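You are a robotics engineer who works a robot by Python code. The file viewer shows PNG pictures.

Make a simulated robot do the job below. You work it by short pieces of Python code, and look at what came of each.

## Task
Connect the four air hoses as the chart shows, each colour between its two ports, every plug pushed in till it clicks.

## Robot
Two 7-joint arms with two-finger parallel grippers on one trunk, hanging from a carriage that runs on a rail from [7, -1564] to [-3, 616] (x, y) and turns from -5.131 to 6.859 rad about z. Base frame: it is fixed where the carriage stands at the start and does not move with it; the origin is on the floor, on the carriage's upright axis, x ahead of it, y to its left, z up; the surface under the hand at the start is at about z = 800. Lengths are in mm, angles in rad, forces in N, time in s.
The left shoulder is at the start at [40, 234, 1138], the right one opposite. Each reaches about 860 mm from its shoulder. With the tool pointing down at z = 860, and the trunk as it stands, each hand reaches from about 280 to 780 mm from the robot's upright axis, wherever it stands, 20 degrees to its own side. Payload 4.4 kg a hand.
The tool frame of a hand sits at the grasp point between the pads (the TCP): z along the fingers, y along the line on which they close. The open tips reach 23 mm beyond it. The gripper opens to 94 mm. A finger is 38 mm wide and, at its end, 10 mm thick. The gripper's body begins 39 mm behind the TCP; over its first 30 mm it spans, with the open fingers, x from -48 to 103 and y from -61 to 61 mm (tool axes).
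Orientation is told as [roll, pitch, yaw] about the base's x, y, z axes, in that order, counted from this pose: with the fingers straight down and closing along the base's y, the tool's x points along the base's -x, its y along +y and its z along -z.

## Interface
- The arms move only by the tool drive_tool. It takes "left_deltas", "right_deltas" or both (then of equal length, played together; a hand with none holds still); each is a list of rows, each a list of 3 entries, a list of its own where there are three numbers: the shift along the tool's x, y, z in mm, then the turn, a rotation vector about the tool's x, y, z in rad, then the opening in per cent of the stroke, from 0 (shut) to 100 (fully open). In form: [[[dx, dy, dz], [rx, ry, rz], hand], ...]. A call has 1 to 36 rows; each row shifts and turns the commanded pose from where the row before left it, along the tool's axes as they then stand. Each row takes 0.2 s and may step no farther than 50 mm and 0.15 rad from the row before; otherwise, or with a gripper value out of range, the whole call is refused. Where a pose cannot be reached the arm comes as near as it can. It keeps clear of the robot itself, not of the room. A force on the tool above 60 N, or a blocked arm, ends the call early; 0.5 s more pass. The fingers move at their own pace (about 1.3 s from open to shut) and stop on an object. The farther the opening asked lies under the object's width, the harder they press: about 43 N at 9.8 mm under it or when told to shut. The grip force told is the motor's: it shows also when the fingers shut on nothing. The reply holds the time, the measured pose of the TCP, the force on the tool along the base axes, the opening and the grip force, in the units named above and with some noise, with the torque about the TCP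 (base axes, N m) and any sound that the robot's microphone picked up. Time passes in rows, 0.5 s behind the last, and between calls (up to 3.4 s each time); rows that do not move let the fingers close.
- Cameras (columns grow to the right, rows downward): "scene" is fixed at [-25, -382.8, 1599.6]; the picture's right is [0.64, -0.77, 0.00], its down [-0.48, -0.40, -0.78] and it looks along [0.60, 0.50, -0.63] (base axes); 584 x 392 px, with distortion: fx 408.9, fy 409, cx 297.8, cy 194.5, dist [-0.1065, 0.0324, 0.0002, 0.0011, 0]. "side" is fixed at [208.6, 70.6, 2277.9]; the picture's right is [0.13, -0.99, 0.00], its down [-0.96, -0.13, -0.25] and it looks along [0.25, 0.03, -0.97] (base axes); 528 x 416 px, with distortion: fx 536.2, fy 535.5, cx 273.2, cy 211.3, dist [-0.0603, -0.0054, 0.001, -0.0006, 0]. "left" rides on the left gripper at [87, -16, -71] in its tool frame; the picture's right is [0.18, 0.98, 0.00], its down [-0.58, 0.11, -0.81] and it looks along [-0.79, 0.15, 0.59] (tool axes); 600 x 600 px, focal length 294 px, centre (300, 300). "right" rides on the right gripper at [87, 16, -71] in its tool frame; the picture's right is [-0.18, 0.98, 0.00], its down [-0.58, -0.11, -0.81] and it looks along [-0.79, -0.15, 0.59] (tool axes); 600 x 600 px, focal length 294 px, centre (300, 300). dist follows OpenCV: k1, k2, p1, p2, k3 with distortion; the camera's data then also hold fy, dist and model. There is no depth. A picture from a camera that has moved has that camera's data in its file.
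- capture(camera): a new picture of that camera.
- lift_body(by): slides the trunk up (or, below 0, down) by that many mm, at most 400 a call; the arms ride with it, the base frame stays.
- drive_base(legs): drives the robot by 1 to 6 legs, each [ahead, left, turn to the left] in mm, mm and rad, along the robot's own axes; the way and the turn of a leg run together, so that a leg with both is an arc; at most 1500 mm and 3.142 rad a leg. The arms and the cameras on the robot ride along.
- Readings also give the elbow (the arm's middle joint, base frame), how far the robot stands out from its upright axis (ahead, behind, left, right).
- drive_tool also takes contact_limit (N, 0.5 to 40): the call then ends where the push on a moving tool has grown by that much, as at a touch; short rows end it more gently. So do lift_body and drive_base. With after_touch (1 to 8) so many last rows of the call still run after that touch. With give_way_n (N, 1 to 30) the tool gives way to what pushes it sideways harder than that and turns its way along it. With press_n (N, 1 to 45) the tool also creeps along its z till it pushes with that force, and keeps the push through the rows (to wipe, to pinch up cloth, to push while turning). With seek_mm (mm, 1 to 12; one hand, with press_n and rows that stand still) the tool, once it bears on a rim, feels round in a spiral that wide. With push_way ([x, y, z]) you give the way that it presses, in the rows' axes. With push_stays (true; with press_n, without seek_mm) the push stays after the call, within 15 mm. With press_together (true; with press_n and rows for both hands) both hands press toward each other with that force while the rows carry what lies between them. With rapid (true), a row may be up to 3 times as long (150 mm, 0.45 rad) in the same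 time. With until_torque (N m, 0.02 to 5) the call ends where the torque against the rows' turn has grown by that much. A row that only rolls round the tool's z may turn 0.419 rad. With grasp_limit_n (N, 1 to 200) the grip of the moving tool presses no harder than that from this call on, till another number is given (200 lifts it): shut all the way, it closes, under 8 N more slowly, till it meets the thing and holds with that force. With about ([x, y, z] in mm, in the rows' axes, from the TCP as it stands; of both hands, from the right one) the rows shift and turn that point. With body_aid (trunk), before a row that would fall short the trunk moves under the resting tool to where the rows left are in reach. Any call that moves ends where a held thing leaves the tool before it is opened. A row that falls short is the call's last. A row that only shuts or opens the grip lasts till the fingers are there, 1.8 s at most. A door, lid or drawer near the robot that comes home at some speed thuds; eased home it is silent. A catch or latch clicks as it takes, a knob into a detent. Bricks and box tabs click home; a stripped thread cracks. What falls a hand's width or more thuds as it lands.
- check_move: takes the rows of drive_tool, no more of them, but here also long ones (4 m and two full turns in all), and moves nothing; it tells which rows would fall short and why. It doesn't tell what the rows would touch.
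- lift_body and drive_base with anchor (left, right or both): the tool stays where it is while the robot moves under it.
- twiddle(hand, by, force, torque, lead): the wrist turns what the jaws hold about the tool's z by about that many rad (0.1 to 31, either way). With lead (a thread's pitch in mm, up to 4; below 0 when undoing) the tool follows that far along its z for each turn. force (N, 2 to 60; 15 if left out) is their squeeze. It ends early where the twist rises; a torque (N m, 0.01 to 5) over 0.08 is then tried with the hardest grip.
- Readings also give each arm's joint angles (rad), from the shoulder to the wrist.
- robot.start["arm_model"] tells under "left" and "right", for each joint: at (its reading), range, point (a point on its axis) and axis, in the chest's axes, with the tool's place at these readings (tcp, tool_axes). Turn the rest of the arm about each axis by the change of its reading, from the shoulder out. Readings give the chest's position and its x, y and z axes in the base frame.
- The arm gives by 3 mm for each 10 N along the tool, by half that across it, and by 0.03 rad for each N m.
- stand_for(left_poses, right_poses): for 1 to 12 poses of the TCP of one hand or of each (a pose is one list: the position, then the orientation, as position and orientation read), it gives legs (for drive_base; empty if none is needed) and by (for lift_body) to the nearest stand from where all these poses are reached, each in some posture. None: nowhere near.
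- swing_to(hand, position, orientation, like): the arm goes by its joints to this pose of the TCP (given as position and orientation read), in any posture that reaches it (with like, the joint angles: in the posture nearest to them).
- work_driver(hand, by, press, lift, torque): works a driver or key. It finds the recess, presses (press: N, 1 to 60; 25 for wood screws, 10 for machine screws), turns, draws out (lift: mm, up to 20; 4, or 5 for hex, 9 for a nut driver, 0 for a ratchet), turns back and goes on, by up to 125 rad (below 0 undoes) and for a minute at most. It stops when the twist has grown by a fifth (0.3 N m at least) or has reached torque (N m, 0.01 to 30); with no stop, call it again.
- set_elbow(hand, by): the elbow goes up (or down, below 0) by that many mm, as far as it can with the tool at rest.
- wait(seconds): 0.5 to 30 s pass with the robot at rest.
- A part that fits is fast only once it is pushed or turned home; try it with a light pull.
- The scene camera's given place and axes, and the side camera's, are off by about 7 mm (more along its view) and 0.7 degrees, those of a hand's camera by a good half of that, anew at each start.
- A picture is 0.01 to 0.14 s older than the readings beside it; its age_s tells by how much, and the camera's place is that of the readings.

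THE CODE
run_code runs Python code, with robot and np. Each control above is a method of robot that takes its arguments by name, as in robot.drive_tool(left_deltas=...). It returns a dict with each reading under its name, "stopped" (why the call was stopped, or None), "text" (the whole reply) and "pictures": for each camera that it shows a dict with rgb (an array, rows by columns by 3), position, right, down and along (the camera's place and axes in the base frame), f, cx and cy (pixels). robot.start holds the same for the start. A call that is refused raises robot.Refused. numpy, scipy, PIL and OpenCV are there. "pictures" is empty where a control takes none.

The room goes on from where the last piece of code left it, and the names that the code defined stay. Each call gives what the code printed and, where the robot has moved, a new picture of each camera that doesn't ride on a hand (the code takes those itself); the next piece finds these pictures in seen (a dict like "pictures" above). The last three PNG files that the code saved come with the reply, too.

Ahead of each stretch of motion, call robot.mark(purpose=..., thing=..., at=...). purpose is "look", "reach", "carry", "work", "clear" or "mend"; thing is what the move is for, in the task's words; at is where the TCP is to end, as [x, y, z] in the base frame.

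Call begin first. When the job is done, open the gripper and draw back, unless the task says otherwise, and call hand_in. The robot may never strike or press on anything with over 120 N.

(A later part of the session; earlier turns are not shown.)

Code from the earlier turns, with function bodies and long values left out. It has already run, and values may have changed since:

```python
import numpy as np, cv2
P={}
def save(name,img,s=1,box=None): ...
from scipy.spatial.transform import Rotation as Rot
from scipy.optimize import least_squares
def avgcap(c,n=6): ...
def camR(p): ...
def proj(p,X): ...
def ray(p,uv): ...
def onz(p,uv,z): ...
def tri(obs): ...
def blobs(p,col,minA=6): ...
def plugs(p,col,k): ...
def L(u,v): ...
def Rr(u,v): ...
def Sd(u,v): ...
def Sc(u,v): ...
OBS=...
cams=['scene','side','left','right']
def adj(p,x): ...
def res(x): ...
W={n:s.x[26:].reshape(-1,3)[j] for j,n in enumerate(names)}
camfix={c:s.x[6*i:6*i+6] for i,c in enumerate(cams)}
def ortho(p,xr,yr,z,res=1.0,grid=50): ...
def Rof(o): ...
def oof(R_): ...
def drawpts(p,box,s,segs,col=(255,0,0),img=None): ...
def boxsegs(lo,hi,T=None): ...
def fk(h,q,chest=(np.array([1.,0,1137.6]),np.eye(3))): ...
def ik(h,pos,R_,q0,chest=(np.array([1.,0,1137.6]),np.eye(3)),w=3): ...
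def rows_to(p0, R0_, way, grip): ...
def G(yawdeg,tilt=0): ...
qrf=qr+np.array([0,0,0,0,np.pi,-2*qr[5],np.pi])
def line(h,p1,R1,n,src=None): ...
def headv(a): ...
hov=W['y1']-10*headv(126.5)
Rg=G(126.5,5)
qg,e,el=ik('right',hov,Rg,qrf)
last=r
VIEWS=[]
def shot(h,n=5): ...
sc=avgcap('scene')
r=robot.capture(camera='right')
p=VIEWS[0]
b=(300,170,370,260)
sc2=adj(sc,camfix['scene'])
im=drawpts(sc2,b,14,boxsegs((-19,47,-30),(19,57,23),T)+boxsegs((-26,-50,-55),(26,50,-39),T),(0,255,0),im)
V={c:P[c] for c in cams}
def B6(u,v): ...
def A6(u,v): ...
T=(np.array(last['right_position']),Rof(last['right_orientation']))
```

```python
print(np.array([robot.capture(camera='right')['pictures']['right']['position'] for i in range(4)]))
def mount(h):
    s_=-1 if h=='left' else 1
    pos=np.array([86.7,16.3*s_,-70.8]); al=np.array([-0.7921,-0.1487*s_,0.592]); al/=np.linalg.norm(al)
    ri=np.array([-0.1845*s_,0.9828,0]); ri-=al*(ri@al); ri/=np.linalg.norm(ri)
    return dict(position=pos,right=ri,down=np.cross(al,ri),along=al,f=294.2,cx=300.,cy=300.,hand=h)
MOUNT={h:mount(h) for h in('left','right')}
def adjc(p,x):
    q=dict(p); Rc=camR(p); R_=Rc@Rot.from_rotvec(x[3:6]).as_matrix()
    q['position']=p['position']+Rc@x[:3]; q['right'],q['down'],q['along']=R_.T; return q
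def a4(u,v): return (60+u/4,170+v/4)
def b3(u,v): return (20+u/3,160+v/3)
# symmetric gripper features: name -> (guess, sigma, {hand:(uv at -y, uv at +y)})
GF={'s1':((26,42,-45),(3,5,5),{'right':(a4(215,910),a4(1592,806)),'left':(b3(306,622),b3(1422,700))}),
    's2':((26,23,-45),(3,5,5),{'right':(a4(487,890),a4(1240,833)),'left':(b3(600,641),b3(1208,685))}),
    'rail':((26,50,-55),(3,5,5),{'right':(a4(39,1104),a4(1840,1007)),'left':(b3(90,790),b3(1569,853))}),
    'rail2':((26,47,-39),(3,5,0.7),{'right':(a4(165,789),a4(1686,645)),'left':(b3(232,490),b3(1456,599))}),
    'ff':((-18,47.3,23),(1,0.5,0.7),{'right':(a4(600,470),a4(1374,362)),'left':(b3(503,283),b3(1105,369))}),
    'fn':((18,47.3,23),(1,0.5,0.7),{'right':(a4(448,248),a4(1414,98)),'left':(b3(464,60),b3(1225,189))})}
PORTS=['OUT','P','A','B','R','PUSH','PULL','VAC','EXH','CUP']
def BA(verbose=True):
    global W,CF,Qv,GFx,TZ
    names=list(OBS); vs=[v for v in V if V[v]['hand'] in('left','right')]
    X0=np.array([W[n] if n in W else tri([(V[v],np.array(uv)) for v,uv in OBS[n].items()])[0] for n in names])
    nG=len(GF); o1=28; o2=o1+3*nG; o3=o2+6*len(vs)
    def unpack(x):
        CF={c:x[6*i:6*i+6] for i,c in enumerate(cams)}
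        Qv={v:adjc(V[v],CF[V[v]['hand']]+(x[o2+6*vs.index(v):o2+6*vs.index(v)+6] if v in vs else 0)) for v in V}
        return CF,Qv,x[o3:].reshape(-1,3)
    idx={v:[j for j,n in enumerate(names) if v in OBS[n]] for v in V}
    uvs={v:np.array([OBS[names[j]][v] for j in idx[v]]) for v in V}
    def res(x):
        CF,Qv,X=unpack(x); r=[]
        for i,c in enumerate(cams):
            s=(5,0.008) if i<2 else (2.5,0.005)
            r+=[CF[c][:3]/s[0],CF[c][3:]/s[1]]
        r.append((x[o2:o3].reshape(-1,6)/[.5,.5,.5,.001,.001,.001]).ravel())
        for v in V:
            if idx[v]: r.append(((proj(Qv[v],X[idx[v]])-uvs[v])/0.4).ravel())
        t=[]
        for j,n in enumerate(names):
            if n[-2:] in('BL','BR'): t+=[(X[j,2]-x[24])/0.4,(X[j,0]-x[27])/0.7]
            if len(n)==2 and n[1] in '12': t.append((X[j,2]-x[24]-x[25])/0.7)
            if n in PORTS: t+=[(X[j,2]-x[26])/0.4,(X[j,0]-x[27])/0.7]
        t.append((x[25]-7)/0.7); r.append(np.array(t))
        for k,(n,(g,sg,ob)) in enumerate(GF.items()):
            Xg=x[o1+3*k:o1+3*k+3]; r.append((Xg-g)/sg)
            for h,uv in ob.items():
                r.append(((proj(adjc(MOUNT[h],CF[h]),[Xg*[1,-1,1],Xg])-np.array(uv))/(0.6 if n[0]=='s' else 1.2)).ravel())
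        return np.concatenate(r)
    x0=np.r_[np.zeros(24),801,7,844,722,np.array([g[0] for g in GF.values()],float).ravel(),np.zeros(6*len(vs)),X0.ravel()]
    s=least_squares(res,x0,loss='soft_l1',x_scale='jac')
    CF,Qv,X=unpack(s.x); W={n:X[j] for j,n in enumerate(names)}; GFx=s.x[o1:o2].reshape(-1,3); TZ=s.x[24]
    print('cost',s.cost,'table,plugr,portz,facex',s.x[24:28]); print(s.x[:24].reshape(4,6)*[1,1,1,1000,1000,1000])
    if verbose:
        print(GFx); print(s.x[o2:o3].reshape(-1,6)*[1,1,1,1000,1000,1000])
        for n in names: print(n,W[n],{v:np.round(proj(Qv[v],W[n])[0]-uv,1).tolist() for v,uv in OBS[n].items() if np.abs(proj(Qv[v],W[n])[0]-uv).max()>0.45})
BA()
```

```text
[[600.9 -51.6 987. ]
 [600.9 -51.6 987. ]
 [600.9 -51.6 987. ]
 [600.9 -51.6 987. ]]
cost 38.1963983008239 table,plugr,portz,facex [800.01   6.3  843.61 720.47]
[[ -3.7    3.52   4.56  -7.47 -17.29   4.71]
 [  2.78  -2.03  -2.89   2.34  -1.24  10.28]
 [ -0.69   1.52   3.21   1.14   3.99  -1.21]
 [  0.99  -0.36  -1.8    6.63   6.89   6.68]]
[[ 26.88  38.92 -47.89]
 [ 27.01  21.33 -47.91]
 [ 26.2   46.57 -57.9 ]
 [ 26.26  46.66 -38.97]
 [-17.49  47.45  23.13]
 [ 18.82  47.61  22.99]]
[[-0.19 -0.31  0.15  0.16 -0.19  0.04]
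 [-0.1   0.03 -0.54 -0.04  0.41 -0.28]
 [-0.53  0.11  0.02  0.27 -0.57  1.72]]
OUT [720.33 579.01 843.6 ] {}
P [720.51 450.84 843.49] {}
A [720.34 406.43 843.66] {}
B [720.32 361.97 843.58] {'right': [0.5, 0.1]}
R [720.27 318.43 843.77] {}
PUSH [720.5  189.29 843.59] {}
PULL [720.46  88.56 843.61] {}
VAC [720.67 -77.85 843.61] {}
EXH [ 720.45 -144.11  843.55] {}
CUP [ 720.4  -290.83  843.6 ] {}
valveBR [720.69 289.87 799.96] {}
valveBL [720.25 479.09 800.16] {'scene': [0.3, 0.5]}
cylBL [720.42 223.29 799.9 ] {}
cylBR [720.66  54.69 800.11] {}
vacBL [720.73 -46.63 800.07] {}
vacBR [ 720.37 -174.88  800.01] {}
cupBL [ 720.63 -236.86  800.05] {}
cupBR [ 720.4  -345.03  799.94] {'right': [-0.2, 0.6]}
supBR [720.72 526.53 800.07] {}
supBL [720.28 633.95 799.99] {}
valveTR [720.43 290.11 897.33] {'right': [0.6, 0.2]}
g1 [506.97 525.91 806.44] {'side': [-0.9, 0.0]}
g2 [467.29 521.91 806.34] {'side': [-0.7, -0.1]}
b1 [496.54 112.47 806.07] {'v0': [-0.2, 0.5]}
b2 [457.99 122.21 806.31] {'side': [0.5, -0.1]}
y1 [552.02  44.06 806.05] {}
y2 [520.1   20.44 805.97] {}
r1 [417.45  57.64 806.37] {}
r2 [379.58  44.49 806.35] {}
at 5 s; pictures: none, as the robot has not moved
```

```python
from scipy.spatial import ConvexHull
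from scipy import ndimage as ndi
def score(img,col):
    im=img.astype(float); R,G_,B=im[...,0],im[...,1],im[...,2]; S=R+G_+B+30
    if col=='yellow': return (G_-B)/S*1.0/0.24
    if col=='blue': return (B-R)/S/0.10*0.5+0.5
    if col=='red': return (R-G_)/S/0.32
    if col=='green': return (G_-R)/S/0.08*0.5+0.5
def cylpts(c,d,Lb,rb,n=40):
    d=d/np.linalg.norm(d); u=np.cross(d,[0,0,1.]); u/=np.linalg.norm(u); v=np.cross(d,u)
    a=np.linspace(0,2*np.pi,n,endpoint=False); ring=rb*(np.outer(np.cos(a),u)+np.outer(np.sin(a),v))
    return np.r_[c+d*Lb/2+ring,c-d*Lb/2+ring]
def hull_d(uv,pts):
    e=ConvexHull(uv).equations
    return (pts@e[:,:2].T+e[:,2]).max(1)
LB,RB=25.,6.5
def dirv(yaw,pit=0): return np.array([np.cos(yaw)*np.cos(pit),np.sin(yaw)*np.cos(pit),np.sin(pit)])
def edgepts(p,col,c,d,tol):
    sco=score(p['rgb'],col); k=4
    uv=proj(p,cylpts(c,d,LB,RB)); lo=np.maximum(uv.min(0).astype(int)-15,0); hi=uv.max(0).astype(int)+15
    sub=cv2.resize(sco[lo[1]:hi[1],lo[0]:hi[0]].astype(np.float32),None,fx=k,fy=k,interpolation=cv2.INTER_CUBIC)
    cs,_=cv2.findContours((sub>1).astype(np.uint8),cv2.RETR_LIST,cv2.CHAIN_APPROX_NONE)
    pts=np.concatenate([x[:,0] for x in cs]).astype(float); pts=(pts+.5)/k+lo
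    keep=np.abs(hull_d(uv,pts))<tol
    fe=proj(p,cylpts(c-d*(LB/2+6),d,14,5.0)); keep&=hull_d(fe,pts)>0
    return pts[keep]
def fitplug(ps,col,c0,yaw0,free=False,z=None,pit=False):
    z=806.5 if z is None else z
    x=np.array([c0[0],c0[1],np.radians(yaw0),LB,RB,z,0])
    for tol in (7,4,2):
        E=[edgepts(p,col,np.array([x[0],x[1],x[5]]),dirv(x[2],x[6]),tol) for p in ps]
        def f(x):
            r=[hull_d(proj(p,cylpts(np.array([x[0],x[1],x[5]]),dirv(x[2],x[6]),x[3],x[4])),e)/np.sqrt(len(e))*10 for p,e in zip(ps,E)]
            w=0.1 if free else 5
            return np.concatenate(r+[[(x[3]-LB)*w,(x[4]-RB)*w,(x[5]-z)*(0.1 if pit else 30),x[6]*(3 if pit else 1000)]])
        s=least_squares(f,x,loss='soft_l1',f_scale=0.3); x=s.x
    print(col,'c',x[[0,1,5]],'yaw',np.degrees(x[2]).round(1),'L,r',x[3:5],'pit',np.degrees(x[6]).round(1),'rms',np.sqrt(2*s.cost)/10)
    return np.array([x[0],x[1],x[5]]),np.degrees(x[2]),x,E
def showplug(p,c,d,name,E=None,s=10,m=22,Lb=None,rb=None,extra=None):
    uv=proj(p,cylpts(c,d,Lb or LB,rb or RB)); lo=np.maximum(uv.min(0).astype(int)-m,0); hi=np.minimum(uv.max(0).astype(int)+m,p['rgb'].shape[1::-1])
    b=np.array([lo[0],lo[1],hi[0],hi[1]]); hh=ConvexHull(uv).vertices; X=cylpts(c,d,Lb or LB,rb or RB)[hh]
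    im=drawpts(p,b,s,[(X[i],X[i-1]) for i in range(len(X))],(255,255,255))
    for t in (0,5,10): 
        q=(proj(p,c+d*((Lb or LB)/2+t))[0]-lo)*s; cv2.circle(im,(int(q[0]),int(q[1])),3,(0,255,255),-1)
    if E is not None:
        for q in (E-lo)*s: im[min(int(q[1]),im.shape[0]-1),min(int(q[0]),im.shape[1]-1)]=(255,0,255)
    save(name,im)
for n,col,yw,vs in [('y2','yellow',126.5,['v0']),('b1','blue',76,['v0']),('b2','blue',76,['v0']),('g1','green',95,['left']),('y1','yellow',126.5,['v0']),('y1','yellow',126.5,['v0','right'])]:
    c,yaw,x,E=fitplug([Qv[v] for v in vs],col,W[n],yw,free=True)
    if n=='g1': showplug(Qv[vs[0]],c,dirv(x[2]),'c.png',E[0],14,Lb=x[3],rb=x[4])
showplug(Qv['v0'],c,dirv(x[2]),'a.png',E[0],Lb=x[3],rb=x[4]); showplug(Qv['right'],c,dirv(x[2]),'b.png',E[1],14,Lb=x[3],rb=x[4])
```

```text
yellow c [520.08  20.45 806.5 ] yaw 127.7 L,r [23.12  7.01] pit -0.0 rms 0.5699178218207982
blue c [496.57 112.   806.5 ] yaw 74.7 L,r [24.02  6.63] pit -0.0 rms 0.1842820116268164
blue c [458.2  121.91 806.5 ] yaw 75.3 L,r [23.76  6.56] pit -0.0 rms 0.1535075010156027
green c [507.3  524.53 806.5 ] yaw 95.6 L,r [24.97  7.11] pit -0.0 rms 0.1845163833969111
yellow c [551.3  43.9 806.5] yaw 128.5 L,r [23.18  6.93] pit -0.0 rms 0.5227237399243277
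yellow c [551.29  43.62 806.5 ] yaw 127.4 L,r [23.24  7.02] pit -0.0 rms 0.7871976515283091
at 5 s; pictures: c.png, a.png, b.png
```

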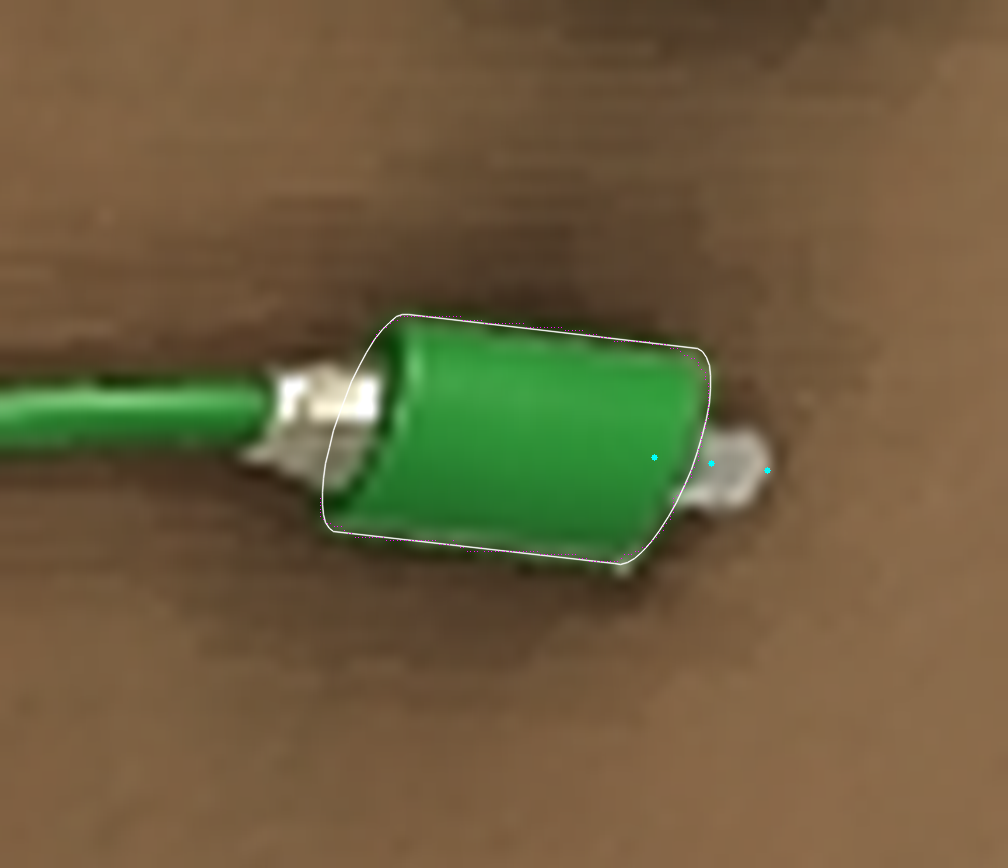

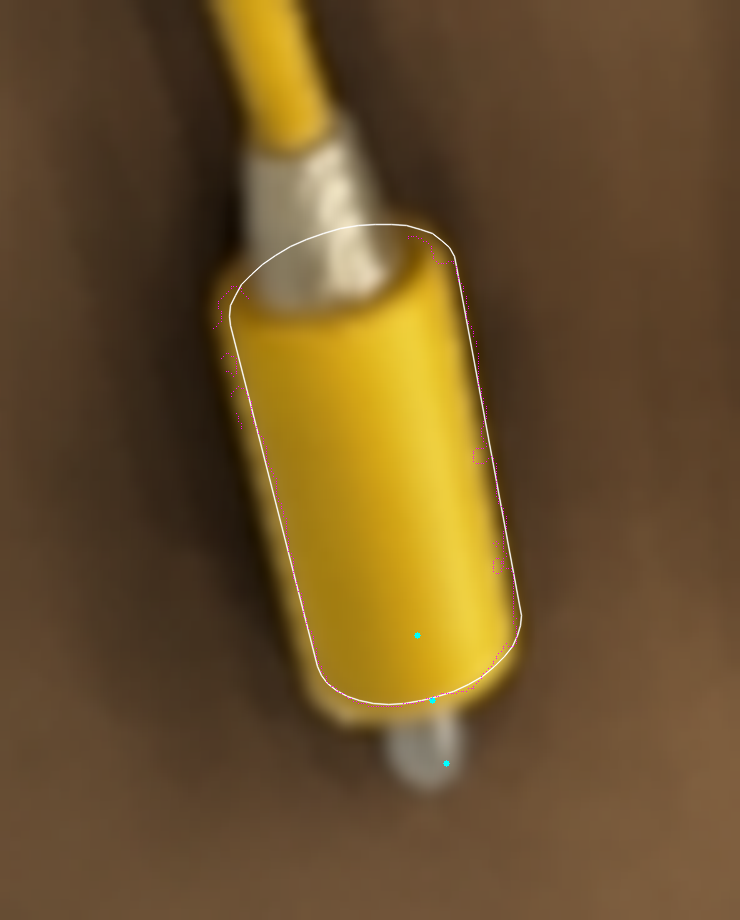

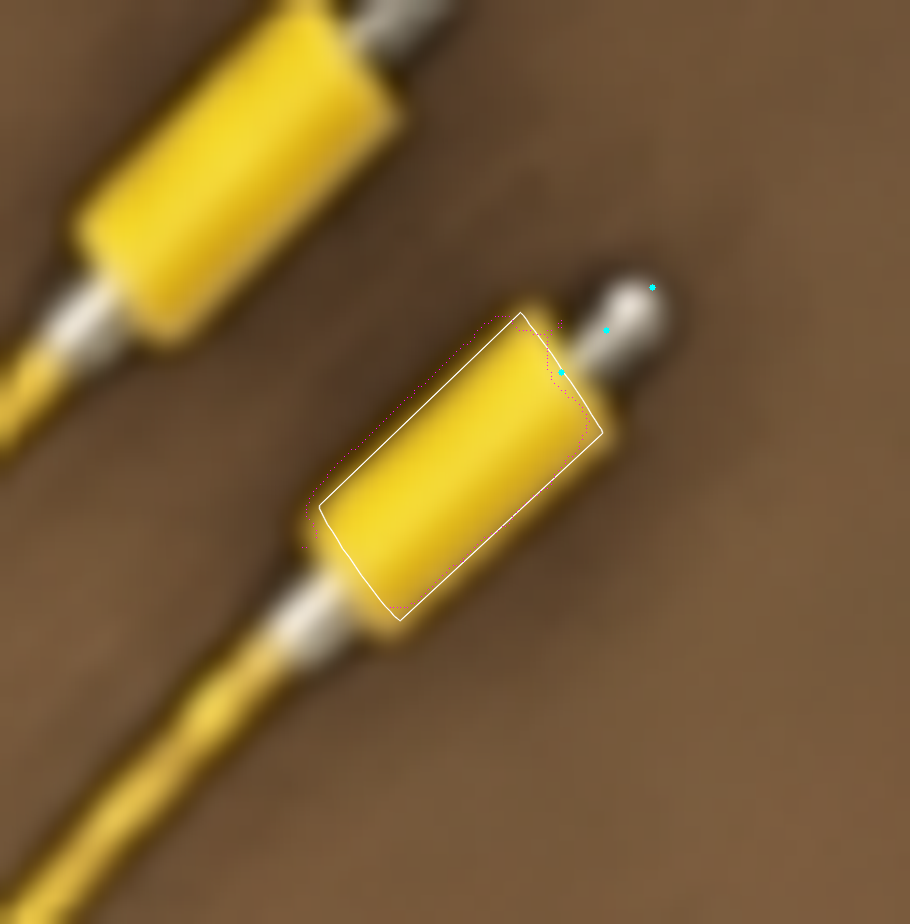

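```python
_score0=score
def score(img,col):
    if col=='yellow':
        im=img.astype(float); return np.minimum(im[...,1]/105,(im[...,1]-im[...,2])/45)
    return _score0(img,col)
LB,RB=25.,7.1
c,yaw,x,E=fitplug([Qv['v0']],'yellow',W['y2'],127,free=True,z=807)
c,yaw,x,E=fitplug([Qv['v0']],'yellow',W['y1'],127,free=True,z=807)
from scipy.interpolate import CubicSpline, PchipInterpolator
def pose(h):
    p=robot.capture(camera=h)['pictures'][h]; m=MOUNT[h]
    Rt=camR(p)@camR(m).T
    return p['position']-Rt@m['position'],Rt
def path(p0,Ra,wps,vmax=40,wmax=0.12,nmin=3,n=None):
    # wps: list of (pos,R); smooth through the points, eased at both ends
    Ps=np.array([p0]+[w[0] for w in wps],float); Rs=[Ra]+[w[1] for w in wps]
    Es=np.unwrap(np.array([oof(R_) for R_ in Rs]),axis=0)
    for i,w in enumerate(wps):
        if len(w)>2: Es[i+1:,2]+=2*np.pi*np.round((np.radians(w[2])-Es[i+1,2])/(2*np.pi))
    d=np.maximum(np.linalg.norm(np.diff(Ps,axis=0),axis=1)/vmax,np.linalg.norm(np.diff(Es,axis=0),axis=1)/wmax)+1e-3
    s=np.r_[0,np.cumsum(d)]; f=PchipInterpolator(s,np.c_[Ps,Es])
    n=n or max(nmin,int(np.ceil(s[-1]*1.25))+1)
    while True:
        t=np.linspace(0,1,n+1); a=0.2
        u=np.where(t<a,t*t/(2*a),np.where(t>1-a,(1-a)-(1-t)**2/(2*a),t-a/2))/(1-a)
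        Y=f(u*s[-1])
        if np.linalg.norm(np.diff(Y[:,:3],axis=0),axis=1).max()<49 and np.linalg.norm(np.diff(Y[:,3:],axis=0),axis=1).max()<0.14: break
        n+=1
    return [(y[:3],Rof(y[3:])) for y in Y[1:]]
def brief(r,h):
    print('t',r['time'],'stopped',r['stopped'],'pos',r[h+'_position'],'ori',np.degrees(r[h+'_orientation']),'F',r[h+'_wrist_force'],'T',r[h+'_torque'],'w',r[h+'_width'],r[h+'_gripper_force'],'q',r[h+'_joint angles'])
    for l in r['text'].split('\n'):
        if not l.startswith(('left_','right_','time','trunk travel','robot x','stands out','chest')): print('  >',l)
GRIP={'left':100,'right':100}
def move(h,wps,grip=None,check=True,tail=0,dry=False,**kw):
    global last
    pk={k:kw.pop(k) for k in ('vmax','wmax','nmin','n') if k in kw}
    p0,Ra=pose(h); way=path(p0,Ra,wps,**pk); way+= [way[-1]]*tail
    g=GRIP[h] if grip is None else grip
    gs=[g(i,len(way)) for i in range(len(way))] if callable(g) else [g]*len(way)
    rows=rows_to(p0,Ra,way,gs)
    if check or dry:
        t=robot.check_move(**{h+'_deltas':rows})['text']
        if dry: print(len(rows),t); return way
        if 'every row' not in t: print(t); raise RuntimeError('out of reach')
    last=robot.drive_tool(**{h+'_deltas':rows},**kw); GRIP[h]=gs[-1]; brief(last,h)
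    print('  aim',way[-1][0],np.degrees(oof(way[-1][1])))
    return last
def grasp_pose(c,yaw,tilt=5,prot=4.5,clear=0.7):
    t=np.radians(tilt); front=c+headv(yaw)*LB/2
    p=front-headv(yaw)*(prot+19*np.cos(t)+23*np.sin(t)); p[2]=800+clear+19*np.sin(t)+23*np.cos(t)
    return p,G(yaw,tilt)
print(pose('right')[0],np.degrees(oof(pose('right')[1])),pose('left')[0],np.degrees(oof(pose('left')[1])))
gp,gR=grasp_pose(c,127.0); print(gp)
robot.mark(purpose='reach',thing='yellow hose, first plug',at=gp.tolist())
move('right',[(gp+[0,0,28],gR)],grip=36,n=6)
def view(h,name=None):
    p=shot(h,4); k='v%d'%(len(VIEWS)-1); V[k]=p; Qv[k]=adjc(p,CF[h]); return Qv[k]
q=view('right'); print(pose('right')[0],np.degrees(oof(pose('right')[1])))
c2,yaw2,x,E=fitplug([q],'yellow',c,127,free=True,z=807)
showplug(q,c2,dirv(x[2]),'b.png',E[0],8,Lb=x[3],rb=x[4]); save('a.png',q['rgb'],2)
```

```text
yellow c [519.48  20.62 807.  ] yaw 127.1 L,r [24.62  6.87] pit 0.0 rms 0.20889937423813887
yellow c [550.94  44.74 807.  ] yaw 126.8 L,r [23.42  6.92] pit 0.0 rms 0.19216978587731737
[558.77  32.69 924.43] [ -0.05  -5.24 126.56] [ 514.86  337.12 1164.88] [ 0.1   0.03 -0.01]
[558.72  34.41 825.27]
t 6.9 stopped None pos [559.1, 35.4, 854.3] ori [  0.11  -4.98 126.97] F [-0.3, 0.4, -0.3] T [-0.01, 0.01, 0.0] w 33.9 0.2 q [1.309, 0.141, -1.517, 1.274, 1.395, -1.475, -1.089]
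  > right joints allow a turn about the tool's z of: [4.189, -1.92]
  aim [558.72  34.41 853.27] [  0.  -5. 127.]
view 1
[557.72  36.62 852.74] [  0.16  -4.91 127.  ]
yellow c [550.01  44.28 807.  ] yaw 126.9 L,r [22.99  6.8 ] pit 0.0 rms 0.18093545286512197
at 7 s; pictures: scene, side, b.png, a.png
```

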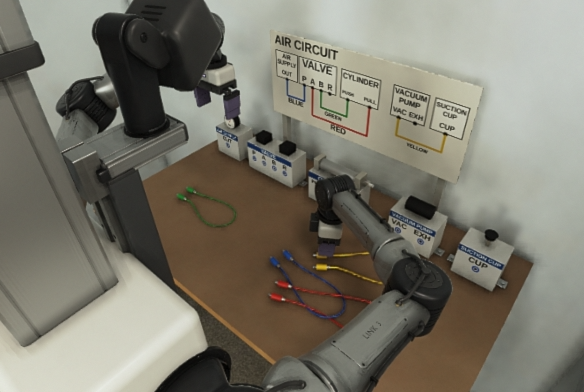

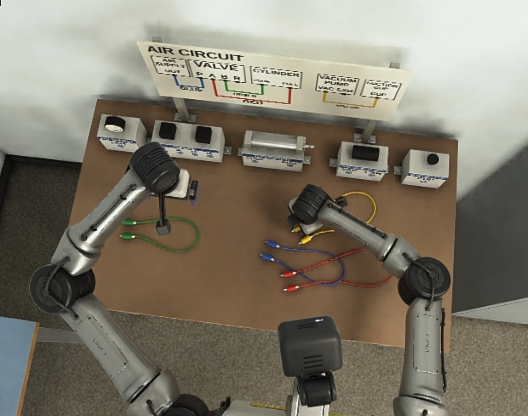

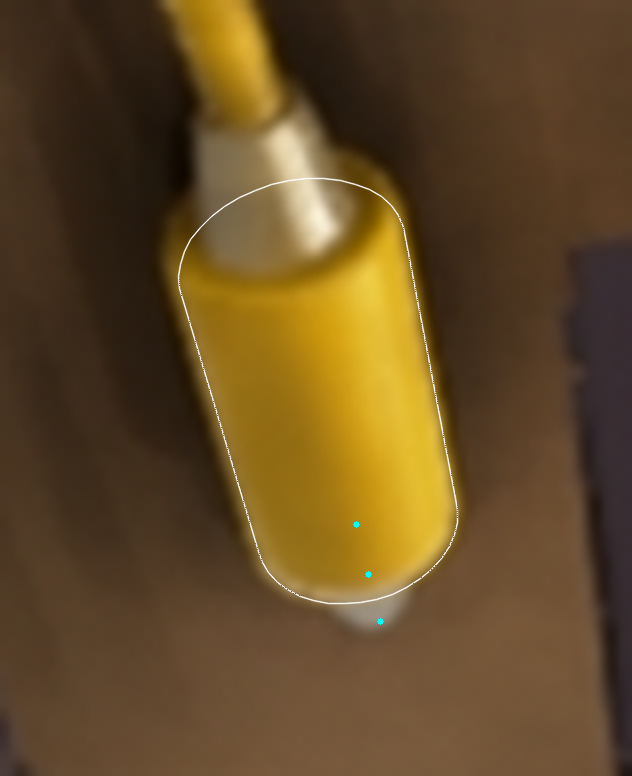

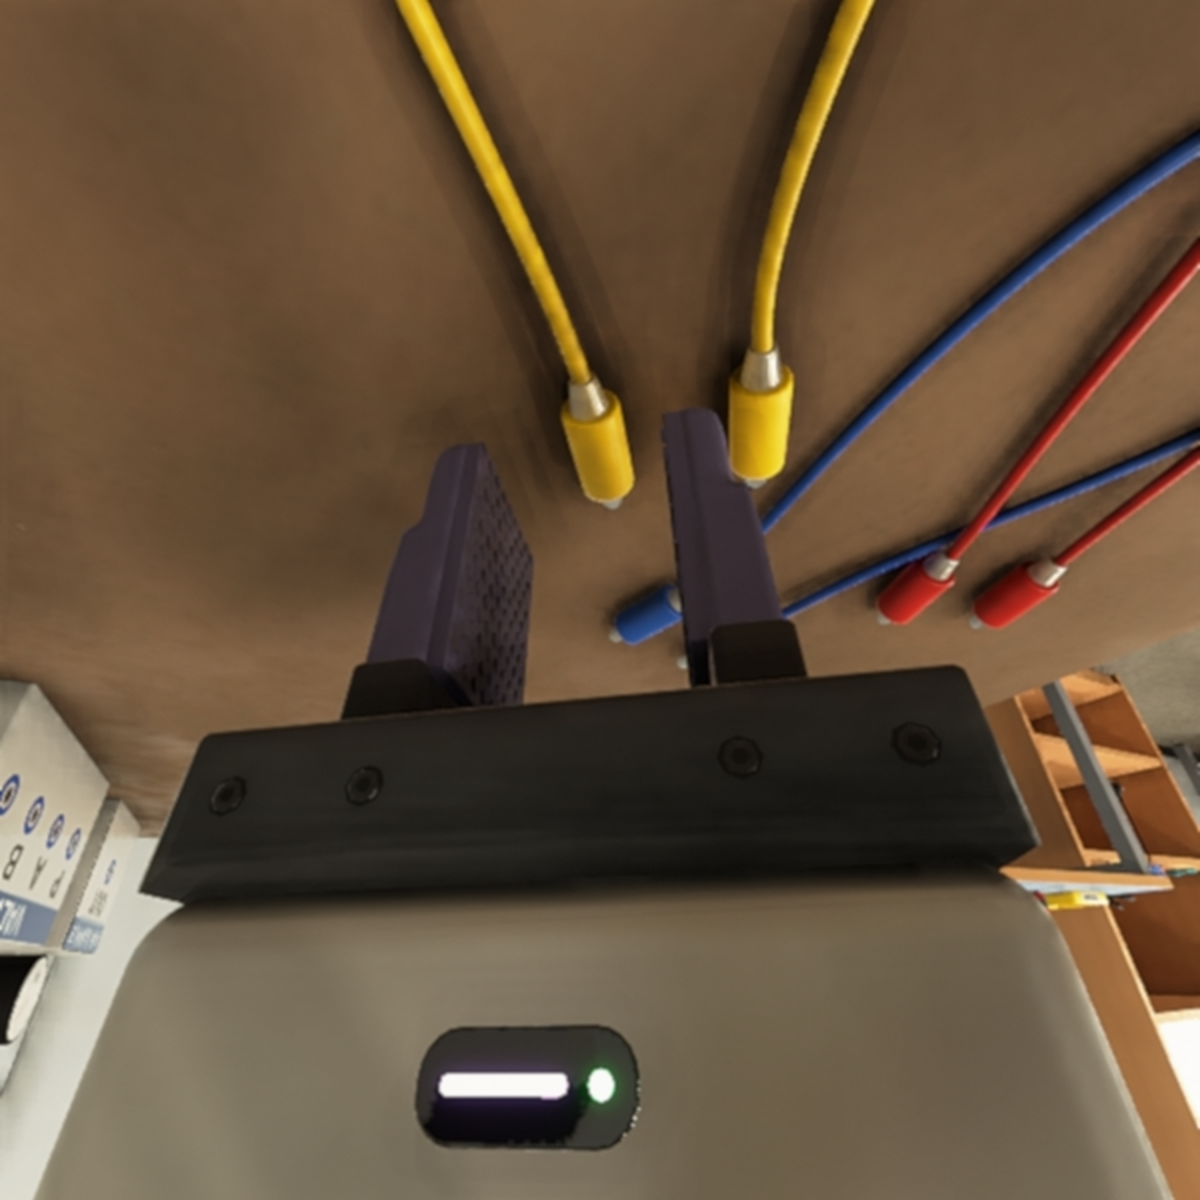

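```python
LB=24.5
c=np.array([543.2,53.9,807])-headv(127)*LB/2
gp,gR=grasp_pose(c,127.0); print(gp)
move('right',[(gp,gR)],n=6,contact_limit=8)
print(pose('right')[0],np.degrees(oof(pose('right')[1])))
q=view('right'); save('a.png',q['rgb'],4,(170,130,450,380))
```

```text
[558.51  33.59 825.27]
t 8.6 stopped None pos [560.7, 31.1, 826.5] ori [  0.17  -4.76 126.97] F [1.1, -0.8, -0.1] T [-0.03, 0.03, 0.03] w 33.9 0.1 q [1.269, 0.138, -1.531, 1.239, 1.367, -1.438, -1.115]
  > right joints allow a turn about the tool's z of: [4.189, -1.92]
  aim [558.51  33.59 825.27] [  0.  -5. 127.]
[561.79  31.95 825.2 ] [  0.17  -4.83 126.98]
view 2
at 9 s; pictures: scene, side, a.png
```

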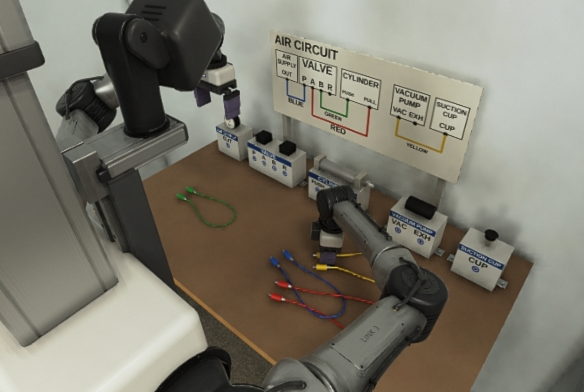

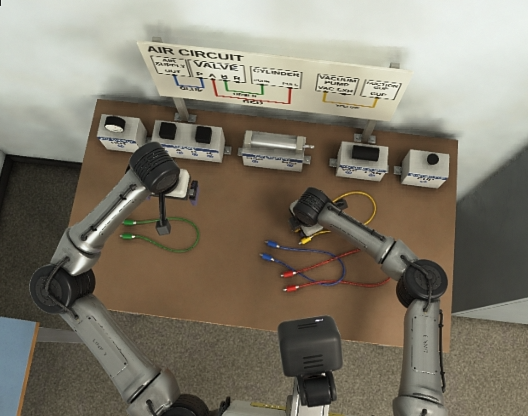

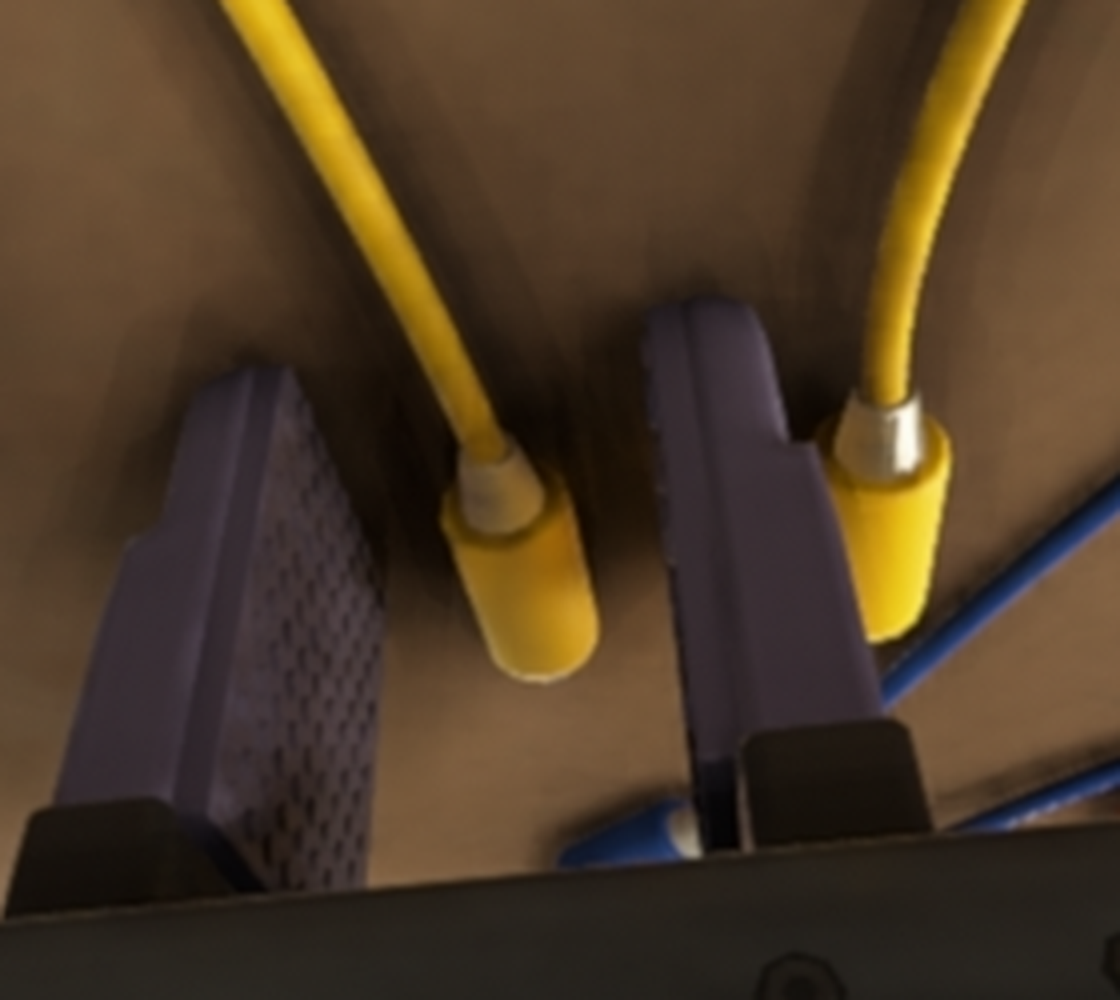

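```python
def toolcam(h,p):
    q=adjc(MOUNT[h],CF[h]); q['rgb']=p['rgb']; return q
def worldcam(h,p,pos,Rt):
    q=toolcam(h,p); Rc=Rt@camR(q); q['position']=pos+Rt@q['position']; q['right'],q['down'],q['along']=Rc.T; return q
def model_overlay(p,c,d,name,s=8,m=30,segs=None):
    d=d/np.linalg.norm(d)
    X=cylpts(c,d,LB,RB); n=len(X)//2
    uv=proj(p,X); lo=np.maximum(uv.min(0).astype(int)-m,0); hi=np.minimum(uv.max(0).astype(int)+m,p['rgb'].shape[1::-1]); b=np.r_[lo,hi]
    hh=ConvexHull(uv).vertices
    sg=[(X[hh[i]],X[hh[i-1]]) for i in range(len(hh))]+[(X[n+i],X[n+(i+1)%n]) for i in range(n)]
    im=drawpts(p,b,s,sg,(255,255,255))
    Xf=cylpts(c-d*(LB/2+4),d,8,3.3); im=drawpts(p,b,s,[(Xf[n+i],Xf[n+(i+1)%n]) for i in range(n)],(0,255,255),im)
    Xt=cylpts(c+d*(LB/2+3.5),d,7,3); im=drawpts(p,b,s,[(Xt[i],Xt[(i+1)%n]) for i in range(n)],(0,255,255),im)
    if segs: im=drawpts(p,b,s,segs,(255,0,0),im)
    if name: save(name,im)
    return im
q2=worldcam('right',q,np.array(last['right_position']),Rof(last['right_orientation']))
i1=model_overlay(q,c,headv(127),None); i2=model_overlay(q2,c,headv(127),None)
hh=min(len(i1),len(i2)); save('a.png',np.concatenate([i1[:hh],i2[:hh]],1))
print(fk('right',last['right_joint angles'],(np.array(last['chest position']),np.array(last['chest axes']).T))[0])
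print(last['text'])
```

```text
[561.59  31.46 825.33]
time: 8.6
left_position: [514.4, 335.9, 1164.6]
left_orientation: [-0.001, -0.001, 0.001]
left_wrist_force: [0.3, 0.6, -0.7]
left_torque: [0.01, -0.01, 0.05]
left_width: 94.2
left_gripper_force: 0.0
left_joint angles: [1.717, 0.934, -1.237, 1.66, 1.709, -2.009, 0.771]
left_elbow: [280.8, 516.5, 1184.3]
right_position: [560.7, 31.1, 826.5]
right_orientation: [0.003, -0.083, 2.216]
right_wrist_force: [1.1, -0.8, -0.1]
right_torque: [-0.03, 0.03, 0.03]
right_width: 33.9
right_gripper_force: 0.1
right_joint angles: [1.269, 0.138, -1.531, 1.239, 1.367, -1.438, -1.115]
right_elbow: [397.8, -256.1, 1026.8]
right joints allow a turn about the tool's z of: [4.189, -1.92]
trunk travel left (down, up): [-275.0, 495.0]
robot x, y, heading: [-0.2, -3.9, 0.001]
stands out: [625.0, 94.0, 596.0, 324.0]
chest position: [1.0, -0.1, 1137.8]
chest axes: [[1.0, 0.0, 0.0], [0.0, 1.0, 0.0], [0.0, 0.0, 1.0]]
at 9 s; pictures: a.png
```

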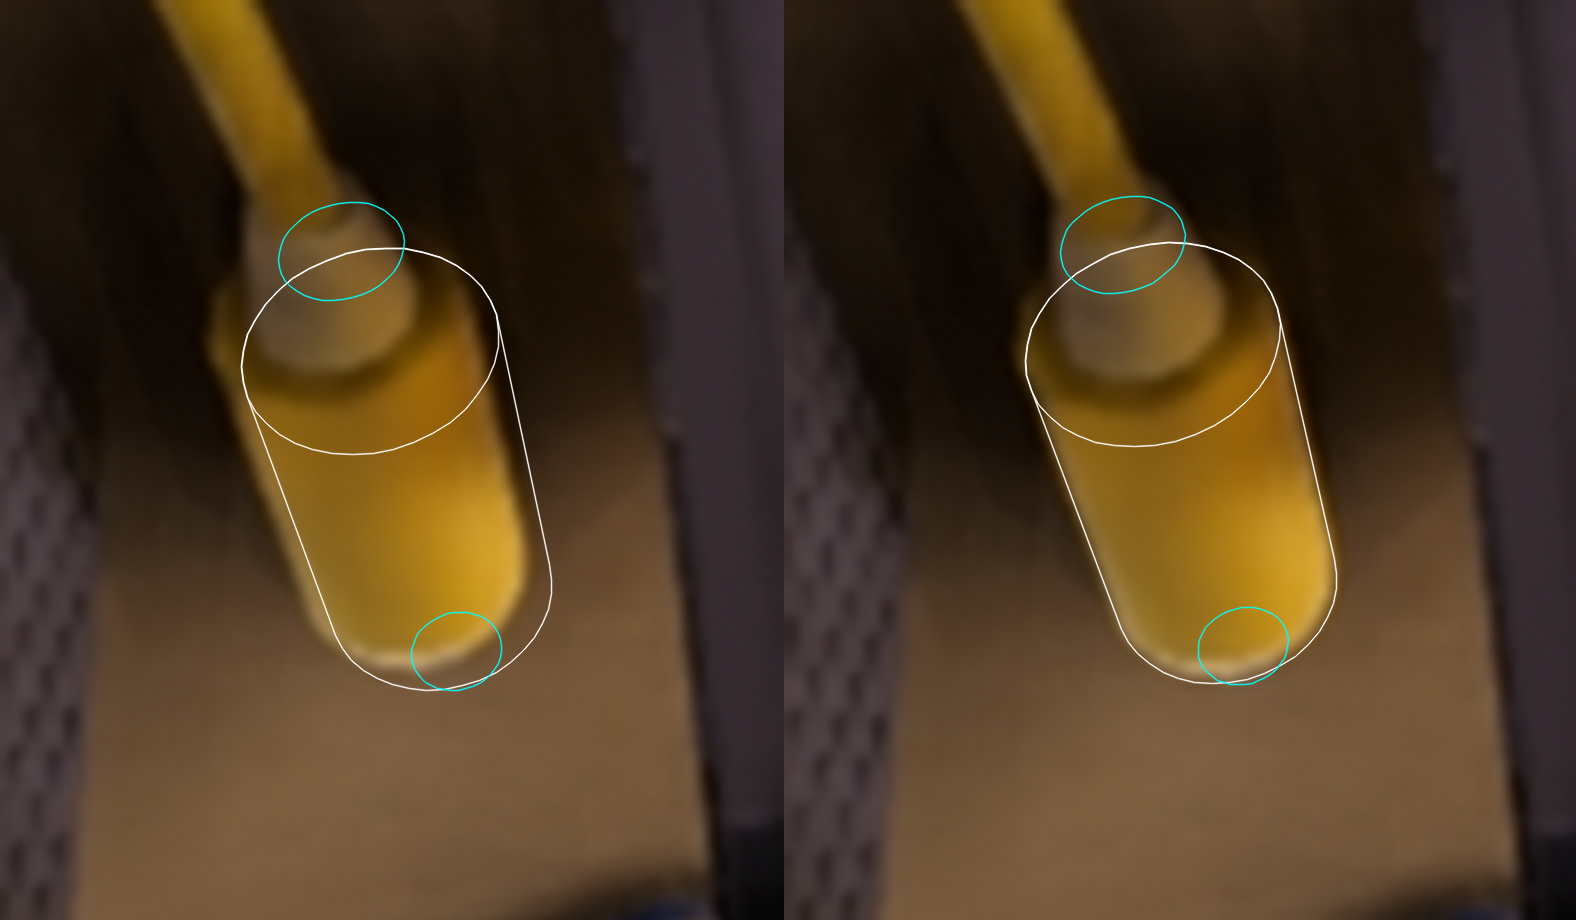

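```python
def pose(h): return np.array(last[h+'_position'],float),Rof(last[h+'_orientation'])
def setpose(p,h,pos,Rt):
    m=MOUNT[h]; Rc=Rt@camR(m); p['position']=np.array(pos)+Rt@m['position']; p['right'],p['down'],p['along']=Rc.T; p['tcp']=np.array(pos,float); p['Rt']=Rt
setpose(V['left'],'left',[514.4,335.9,1164.6],Rof([-0.001,-0.001,0.001]))
setpose(V['right'],'right',[439.5,-93.9,1198.3],Rof([-0.001,0,0]))
setpose(V['v0'],'right',[558.3,32.5,925.0],Rof([0.002,-0.092,2.208]))
setpose(V['v1'],'right',[559.1,35.4,854.3],Rof(np.radians([0.11,-4.98,126.97])))
setpose(V['v2'],'right',*pose('right'))
def view(h):
    p=shot(h,4); setpose(p,h,*pose(h)); k='v%d'%(len(VIEWS)-1); V[k]=p; Qv[k]=adjc(p,CF[h]); return Qv[k]
Vall=dict(V)
BA()
LB,RB=26.,7.0
p0,Ra=pose('right')
gp=p0+headv(127)*1.8; gp[2]=825.3
robot.mark(purpose='reach',thing='yellow hose, first plug',at=gp.tolist())
rows=rows_to(p0,Ra,[(gp,Ra),(gp,Ra)],[30,0])
last=robot.drive_tool(right_deltas=rows); GRIP['right']=0; brief(last,'right')
q=view('right'); save('a.png',q['rgb'],4,(170,130,450,380))
```

```text
cost 37.71024699816678 table,plugr,portz,facex [800.81   6.57 844.22 719.2 ]
[[ -3.35   3.22   5.52  -8.25 -17.25   5.02]
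 [  3.    -2.    -0.4    1.77  -0.64  10.23]
 [ -0.65   1.52   2.74   1.53   3.59   0.02]
 [  0.97  -0.48  -2.27   5.41   7.47   7.1 ]]
[[ 26.94  39.13 -48.02]
 [ 27.11  21.43 -48.05]
 [ 26.23  46.84 -58.08]
 [ 26.3   46.93 -39.02]
 [-17.43  47.56  23.13]
 [ 18.97  47.75  23.  ]]
[[-0.09 -0.37  0.22  0.15 -0.08  0.57]
 [ 0.04  0.17 -0.66 -0.16  0.54  0.13]
 [-0.2  -0.02 -0.09  0.37 -0.41  0.75]
 [ 0.   -0.   -0.   -0.   -0.   -0.  ]
 [ 0.    0.    0.    0.   -0.   -0.  ]]
OUT [719.01 576.56 844.18] {}
P [719.23 448.77 844.08] {}
A [719.08 404.48 844.25] {}
B [719.08 360.13 844.18] {'right': [0.5, 0.1]}
R [719.05 316.7  844.38] {}
PUSH [719.24 187.89 844.21] {}
PULL [719.27  87.24 844.27] {}
VAC [719.43 -78.6  844.23] {}
EXH [ 719.21 -144.72  844.17] {}
CUP [ 719.16 -291.13  844.22] {}
valveBR [719.37 288.14 800.74] {}
valveBL [718.87 476.84 800.93] {'scene': [0.3, 0.5]}
cylBL [719.11 221.71 800.7 ] {}
cylBR [719.44  53.4  800.95] {}
vacBL [719.46 -47.48 800.87] {}
vacBR [ 719.1  -175.45  800.81] {}
cupBL [ 719.37 -237.28  800.85] {}
cupBR [ 719.14 -345.22  800.74] {'right': [-0.2, 0.6]}
supBR [719.38 524.14 800.86] {}
supBL [718.91 631.23 800.77] {}
valveTR [719.4  288.53 897.75] {'right': [0.5, 0.3]}
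g1 [506.08 523.34 807.51] {'side': [-0.9, 0.0]}
g2 [466.56 519.37 807.42] {'side': [-0.6, -0.1]}
b1 [495.74 111.22 807.19] {}
b2 [457.27 120.87 807.57] {'side': [0.5, -0.1]}
y1 [551.12  43.04 807.05] {}
y2 [519.23  19.46 807.01] {}
r1 [416.84  56.53 807.44] {}
r2 [379.07  43.43 807.43] {}
t 9.6 stopped None pos [559.4, 34.1, 827.1] ori [  0.17  -4.76 127.02] F [-0.7, -0.1, 1.0] T [0.01, -0.01, 0.01] w 12.6 43.1 q [1.269, 0.136, -1.531, 1.243, 1.365, -1.438, -1.11]
  > right joints allow a turn about the tool's z of: [4.189, -1.92]
view 3
at 10 s; pictures: scene, side, a.png
```

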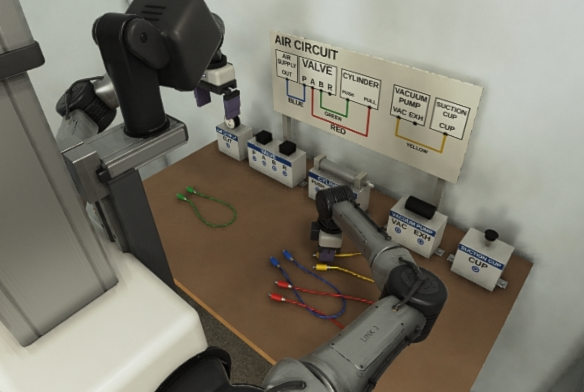

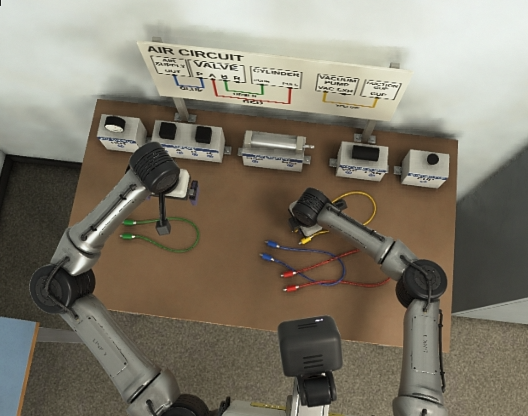

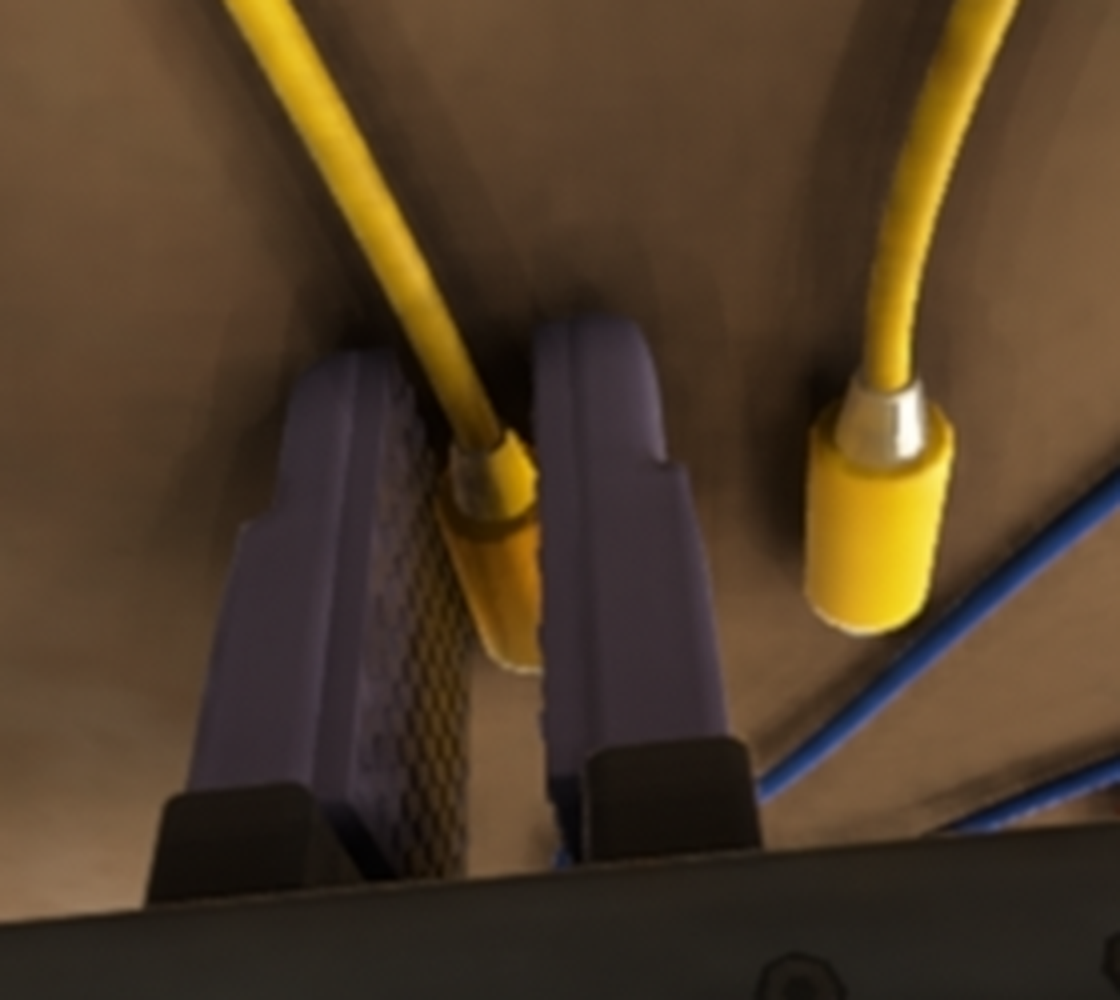

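```python
def fkpos(h,r=None):
    r=r or last
    return fk(h,r[h+'_joint angles'],(np.array(r['chest position']),np.array(r['chest axes']).T))[0]
print(fkpos('right'))
held_view=q
p0,Ra=pose('right')
pre=np.array([719.5-36.4-25,-291.1+10,844.2+19.3])
robot.mark(purpose='carry',thing='yellow hose plug to the suction cup port CUP',at=[693.,-291.,863.5])
move('right',[(p0+[0,-4,45],G(120,5)),(np.array([572,-70,905.]),G(62,5)),(np.array([612,-230,885.]),G(10,5)),(pre,G(0,5))],vmax=30,wmax=0.11)
q=view('right'); save('a.png',q['rgb'],2)
```

```text
[560.3   33.35 825.82]
t 15.5 stopped None pos [656.7, -284.9, 860.6] ori [ 0.11 -5.1   0.11] F [-0.1, 0.7, -0.3] T [-0.03, -0.02, 0.01] w 12.6 42.7 q [1.248, 0.62, -1.319, 1.19, 1.264, -1.45, 0.546]
  > right joints allow a turn about the tool's z of: [2.443, -3.491]
  aim [ 658.1 -281.1  863.5] [ 0. -5. -0.]
view 4
at 16 s; pictures: scene, side, a.png
```

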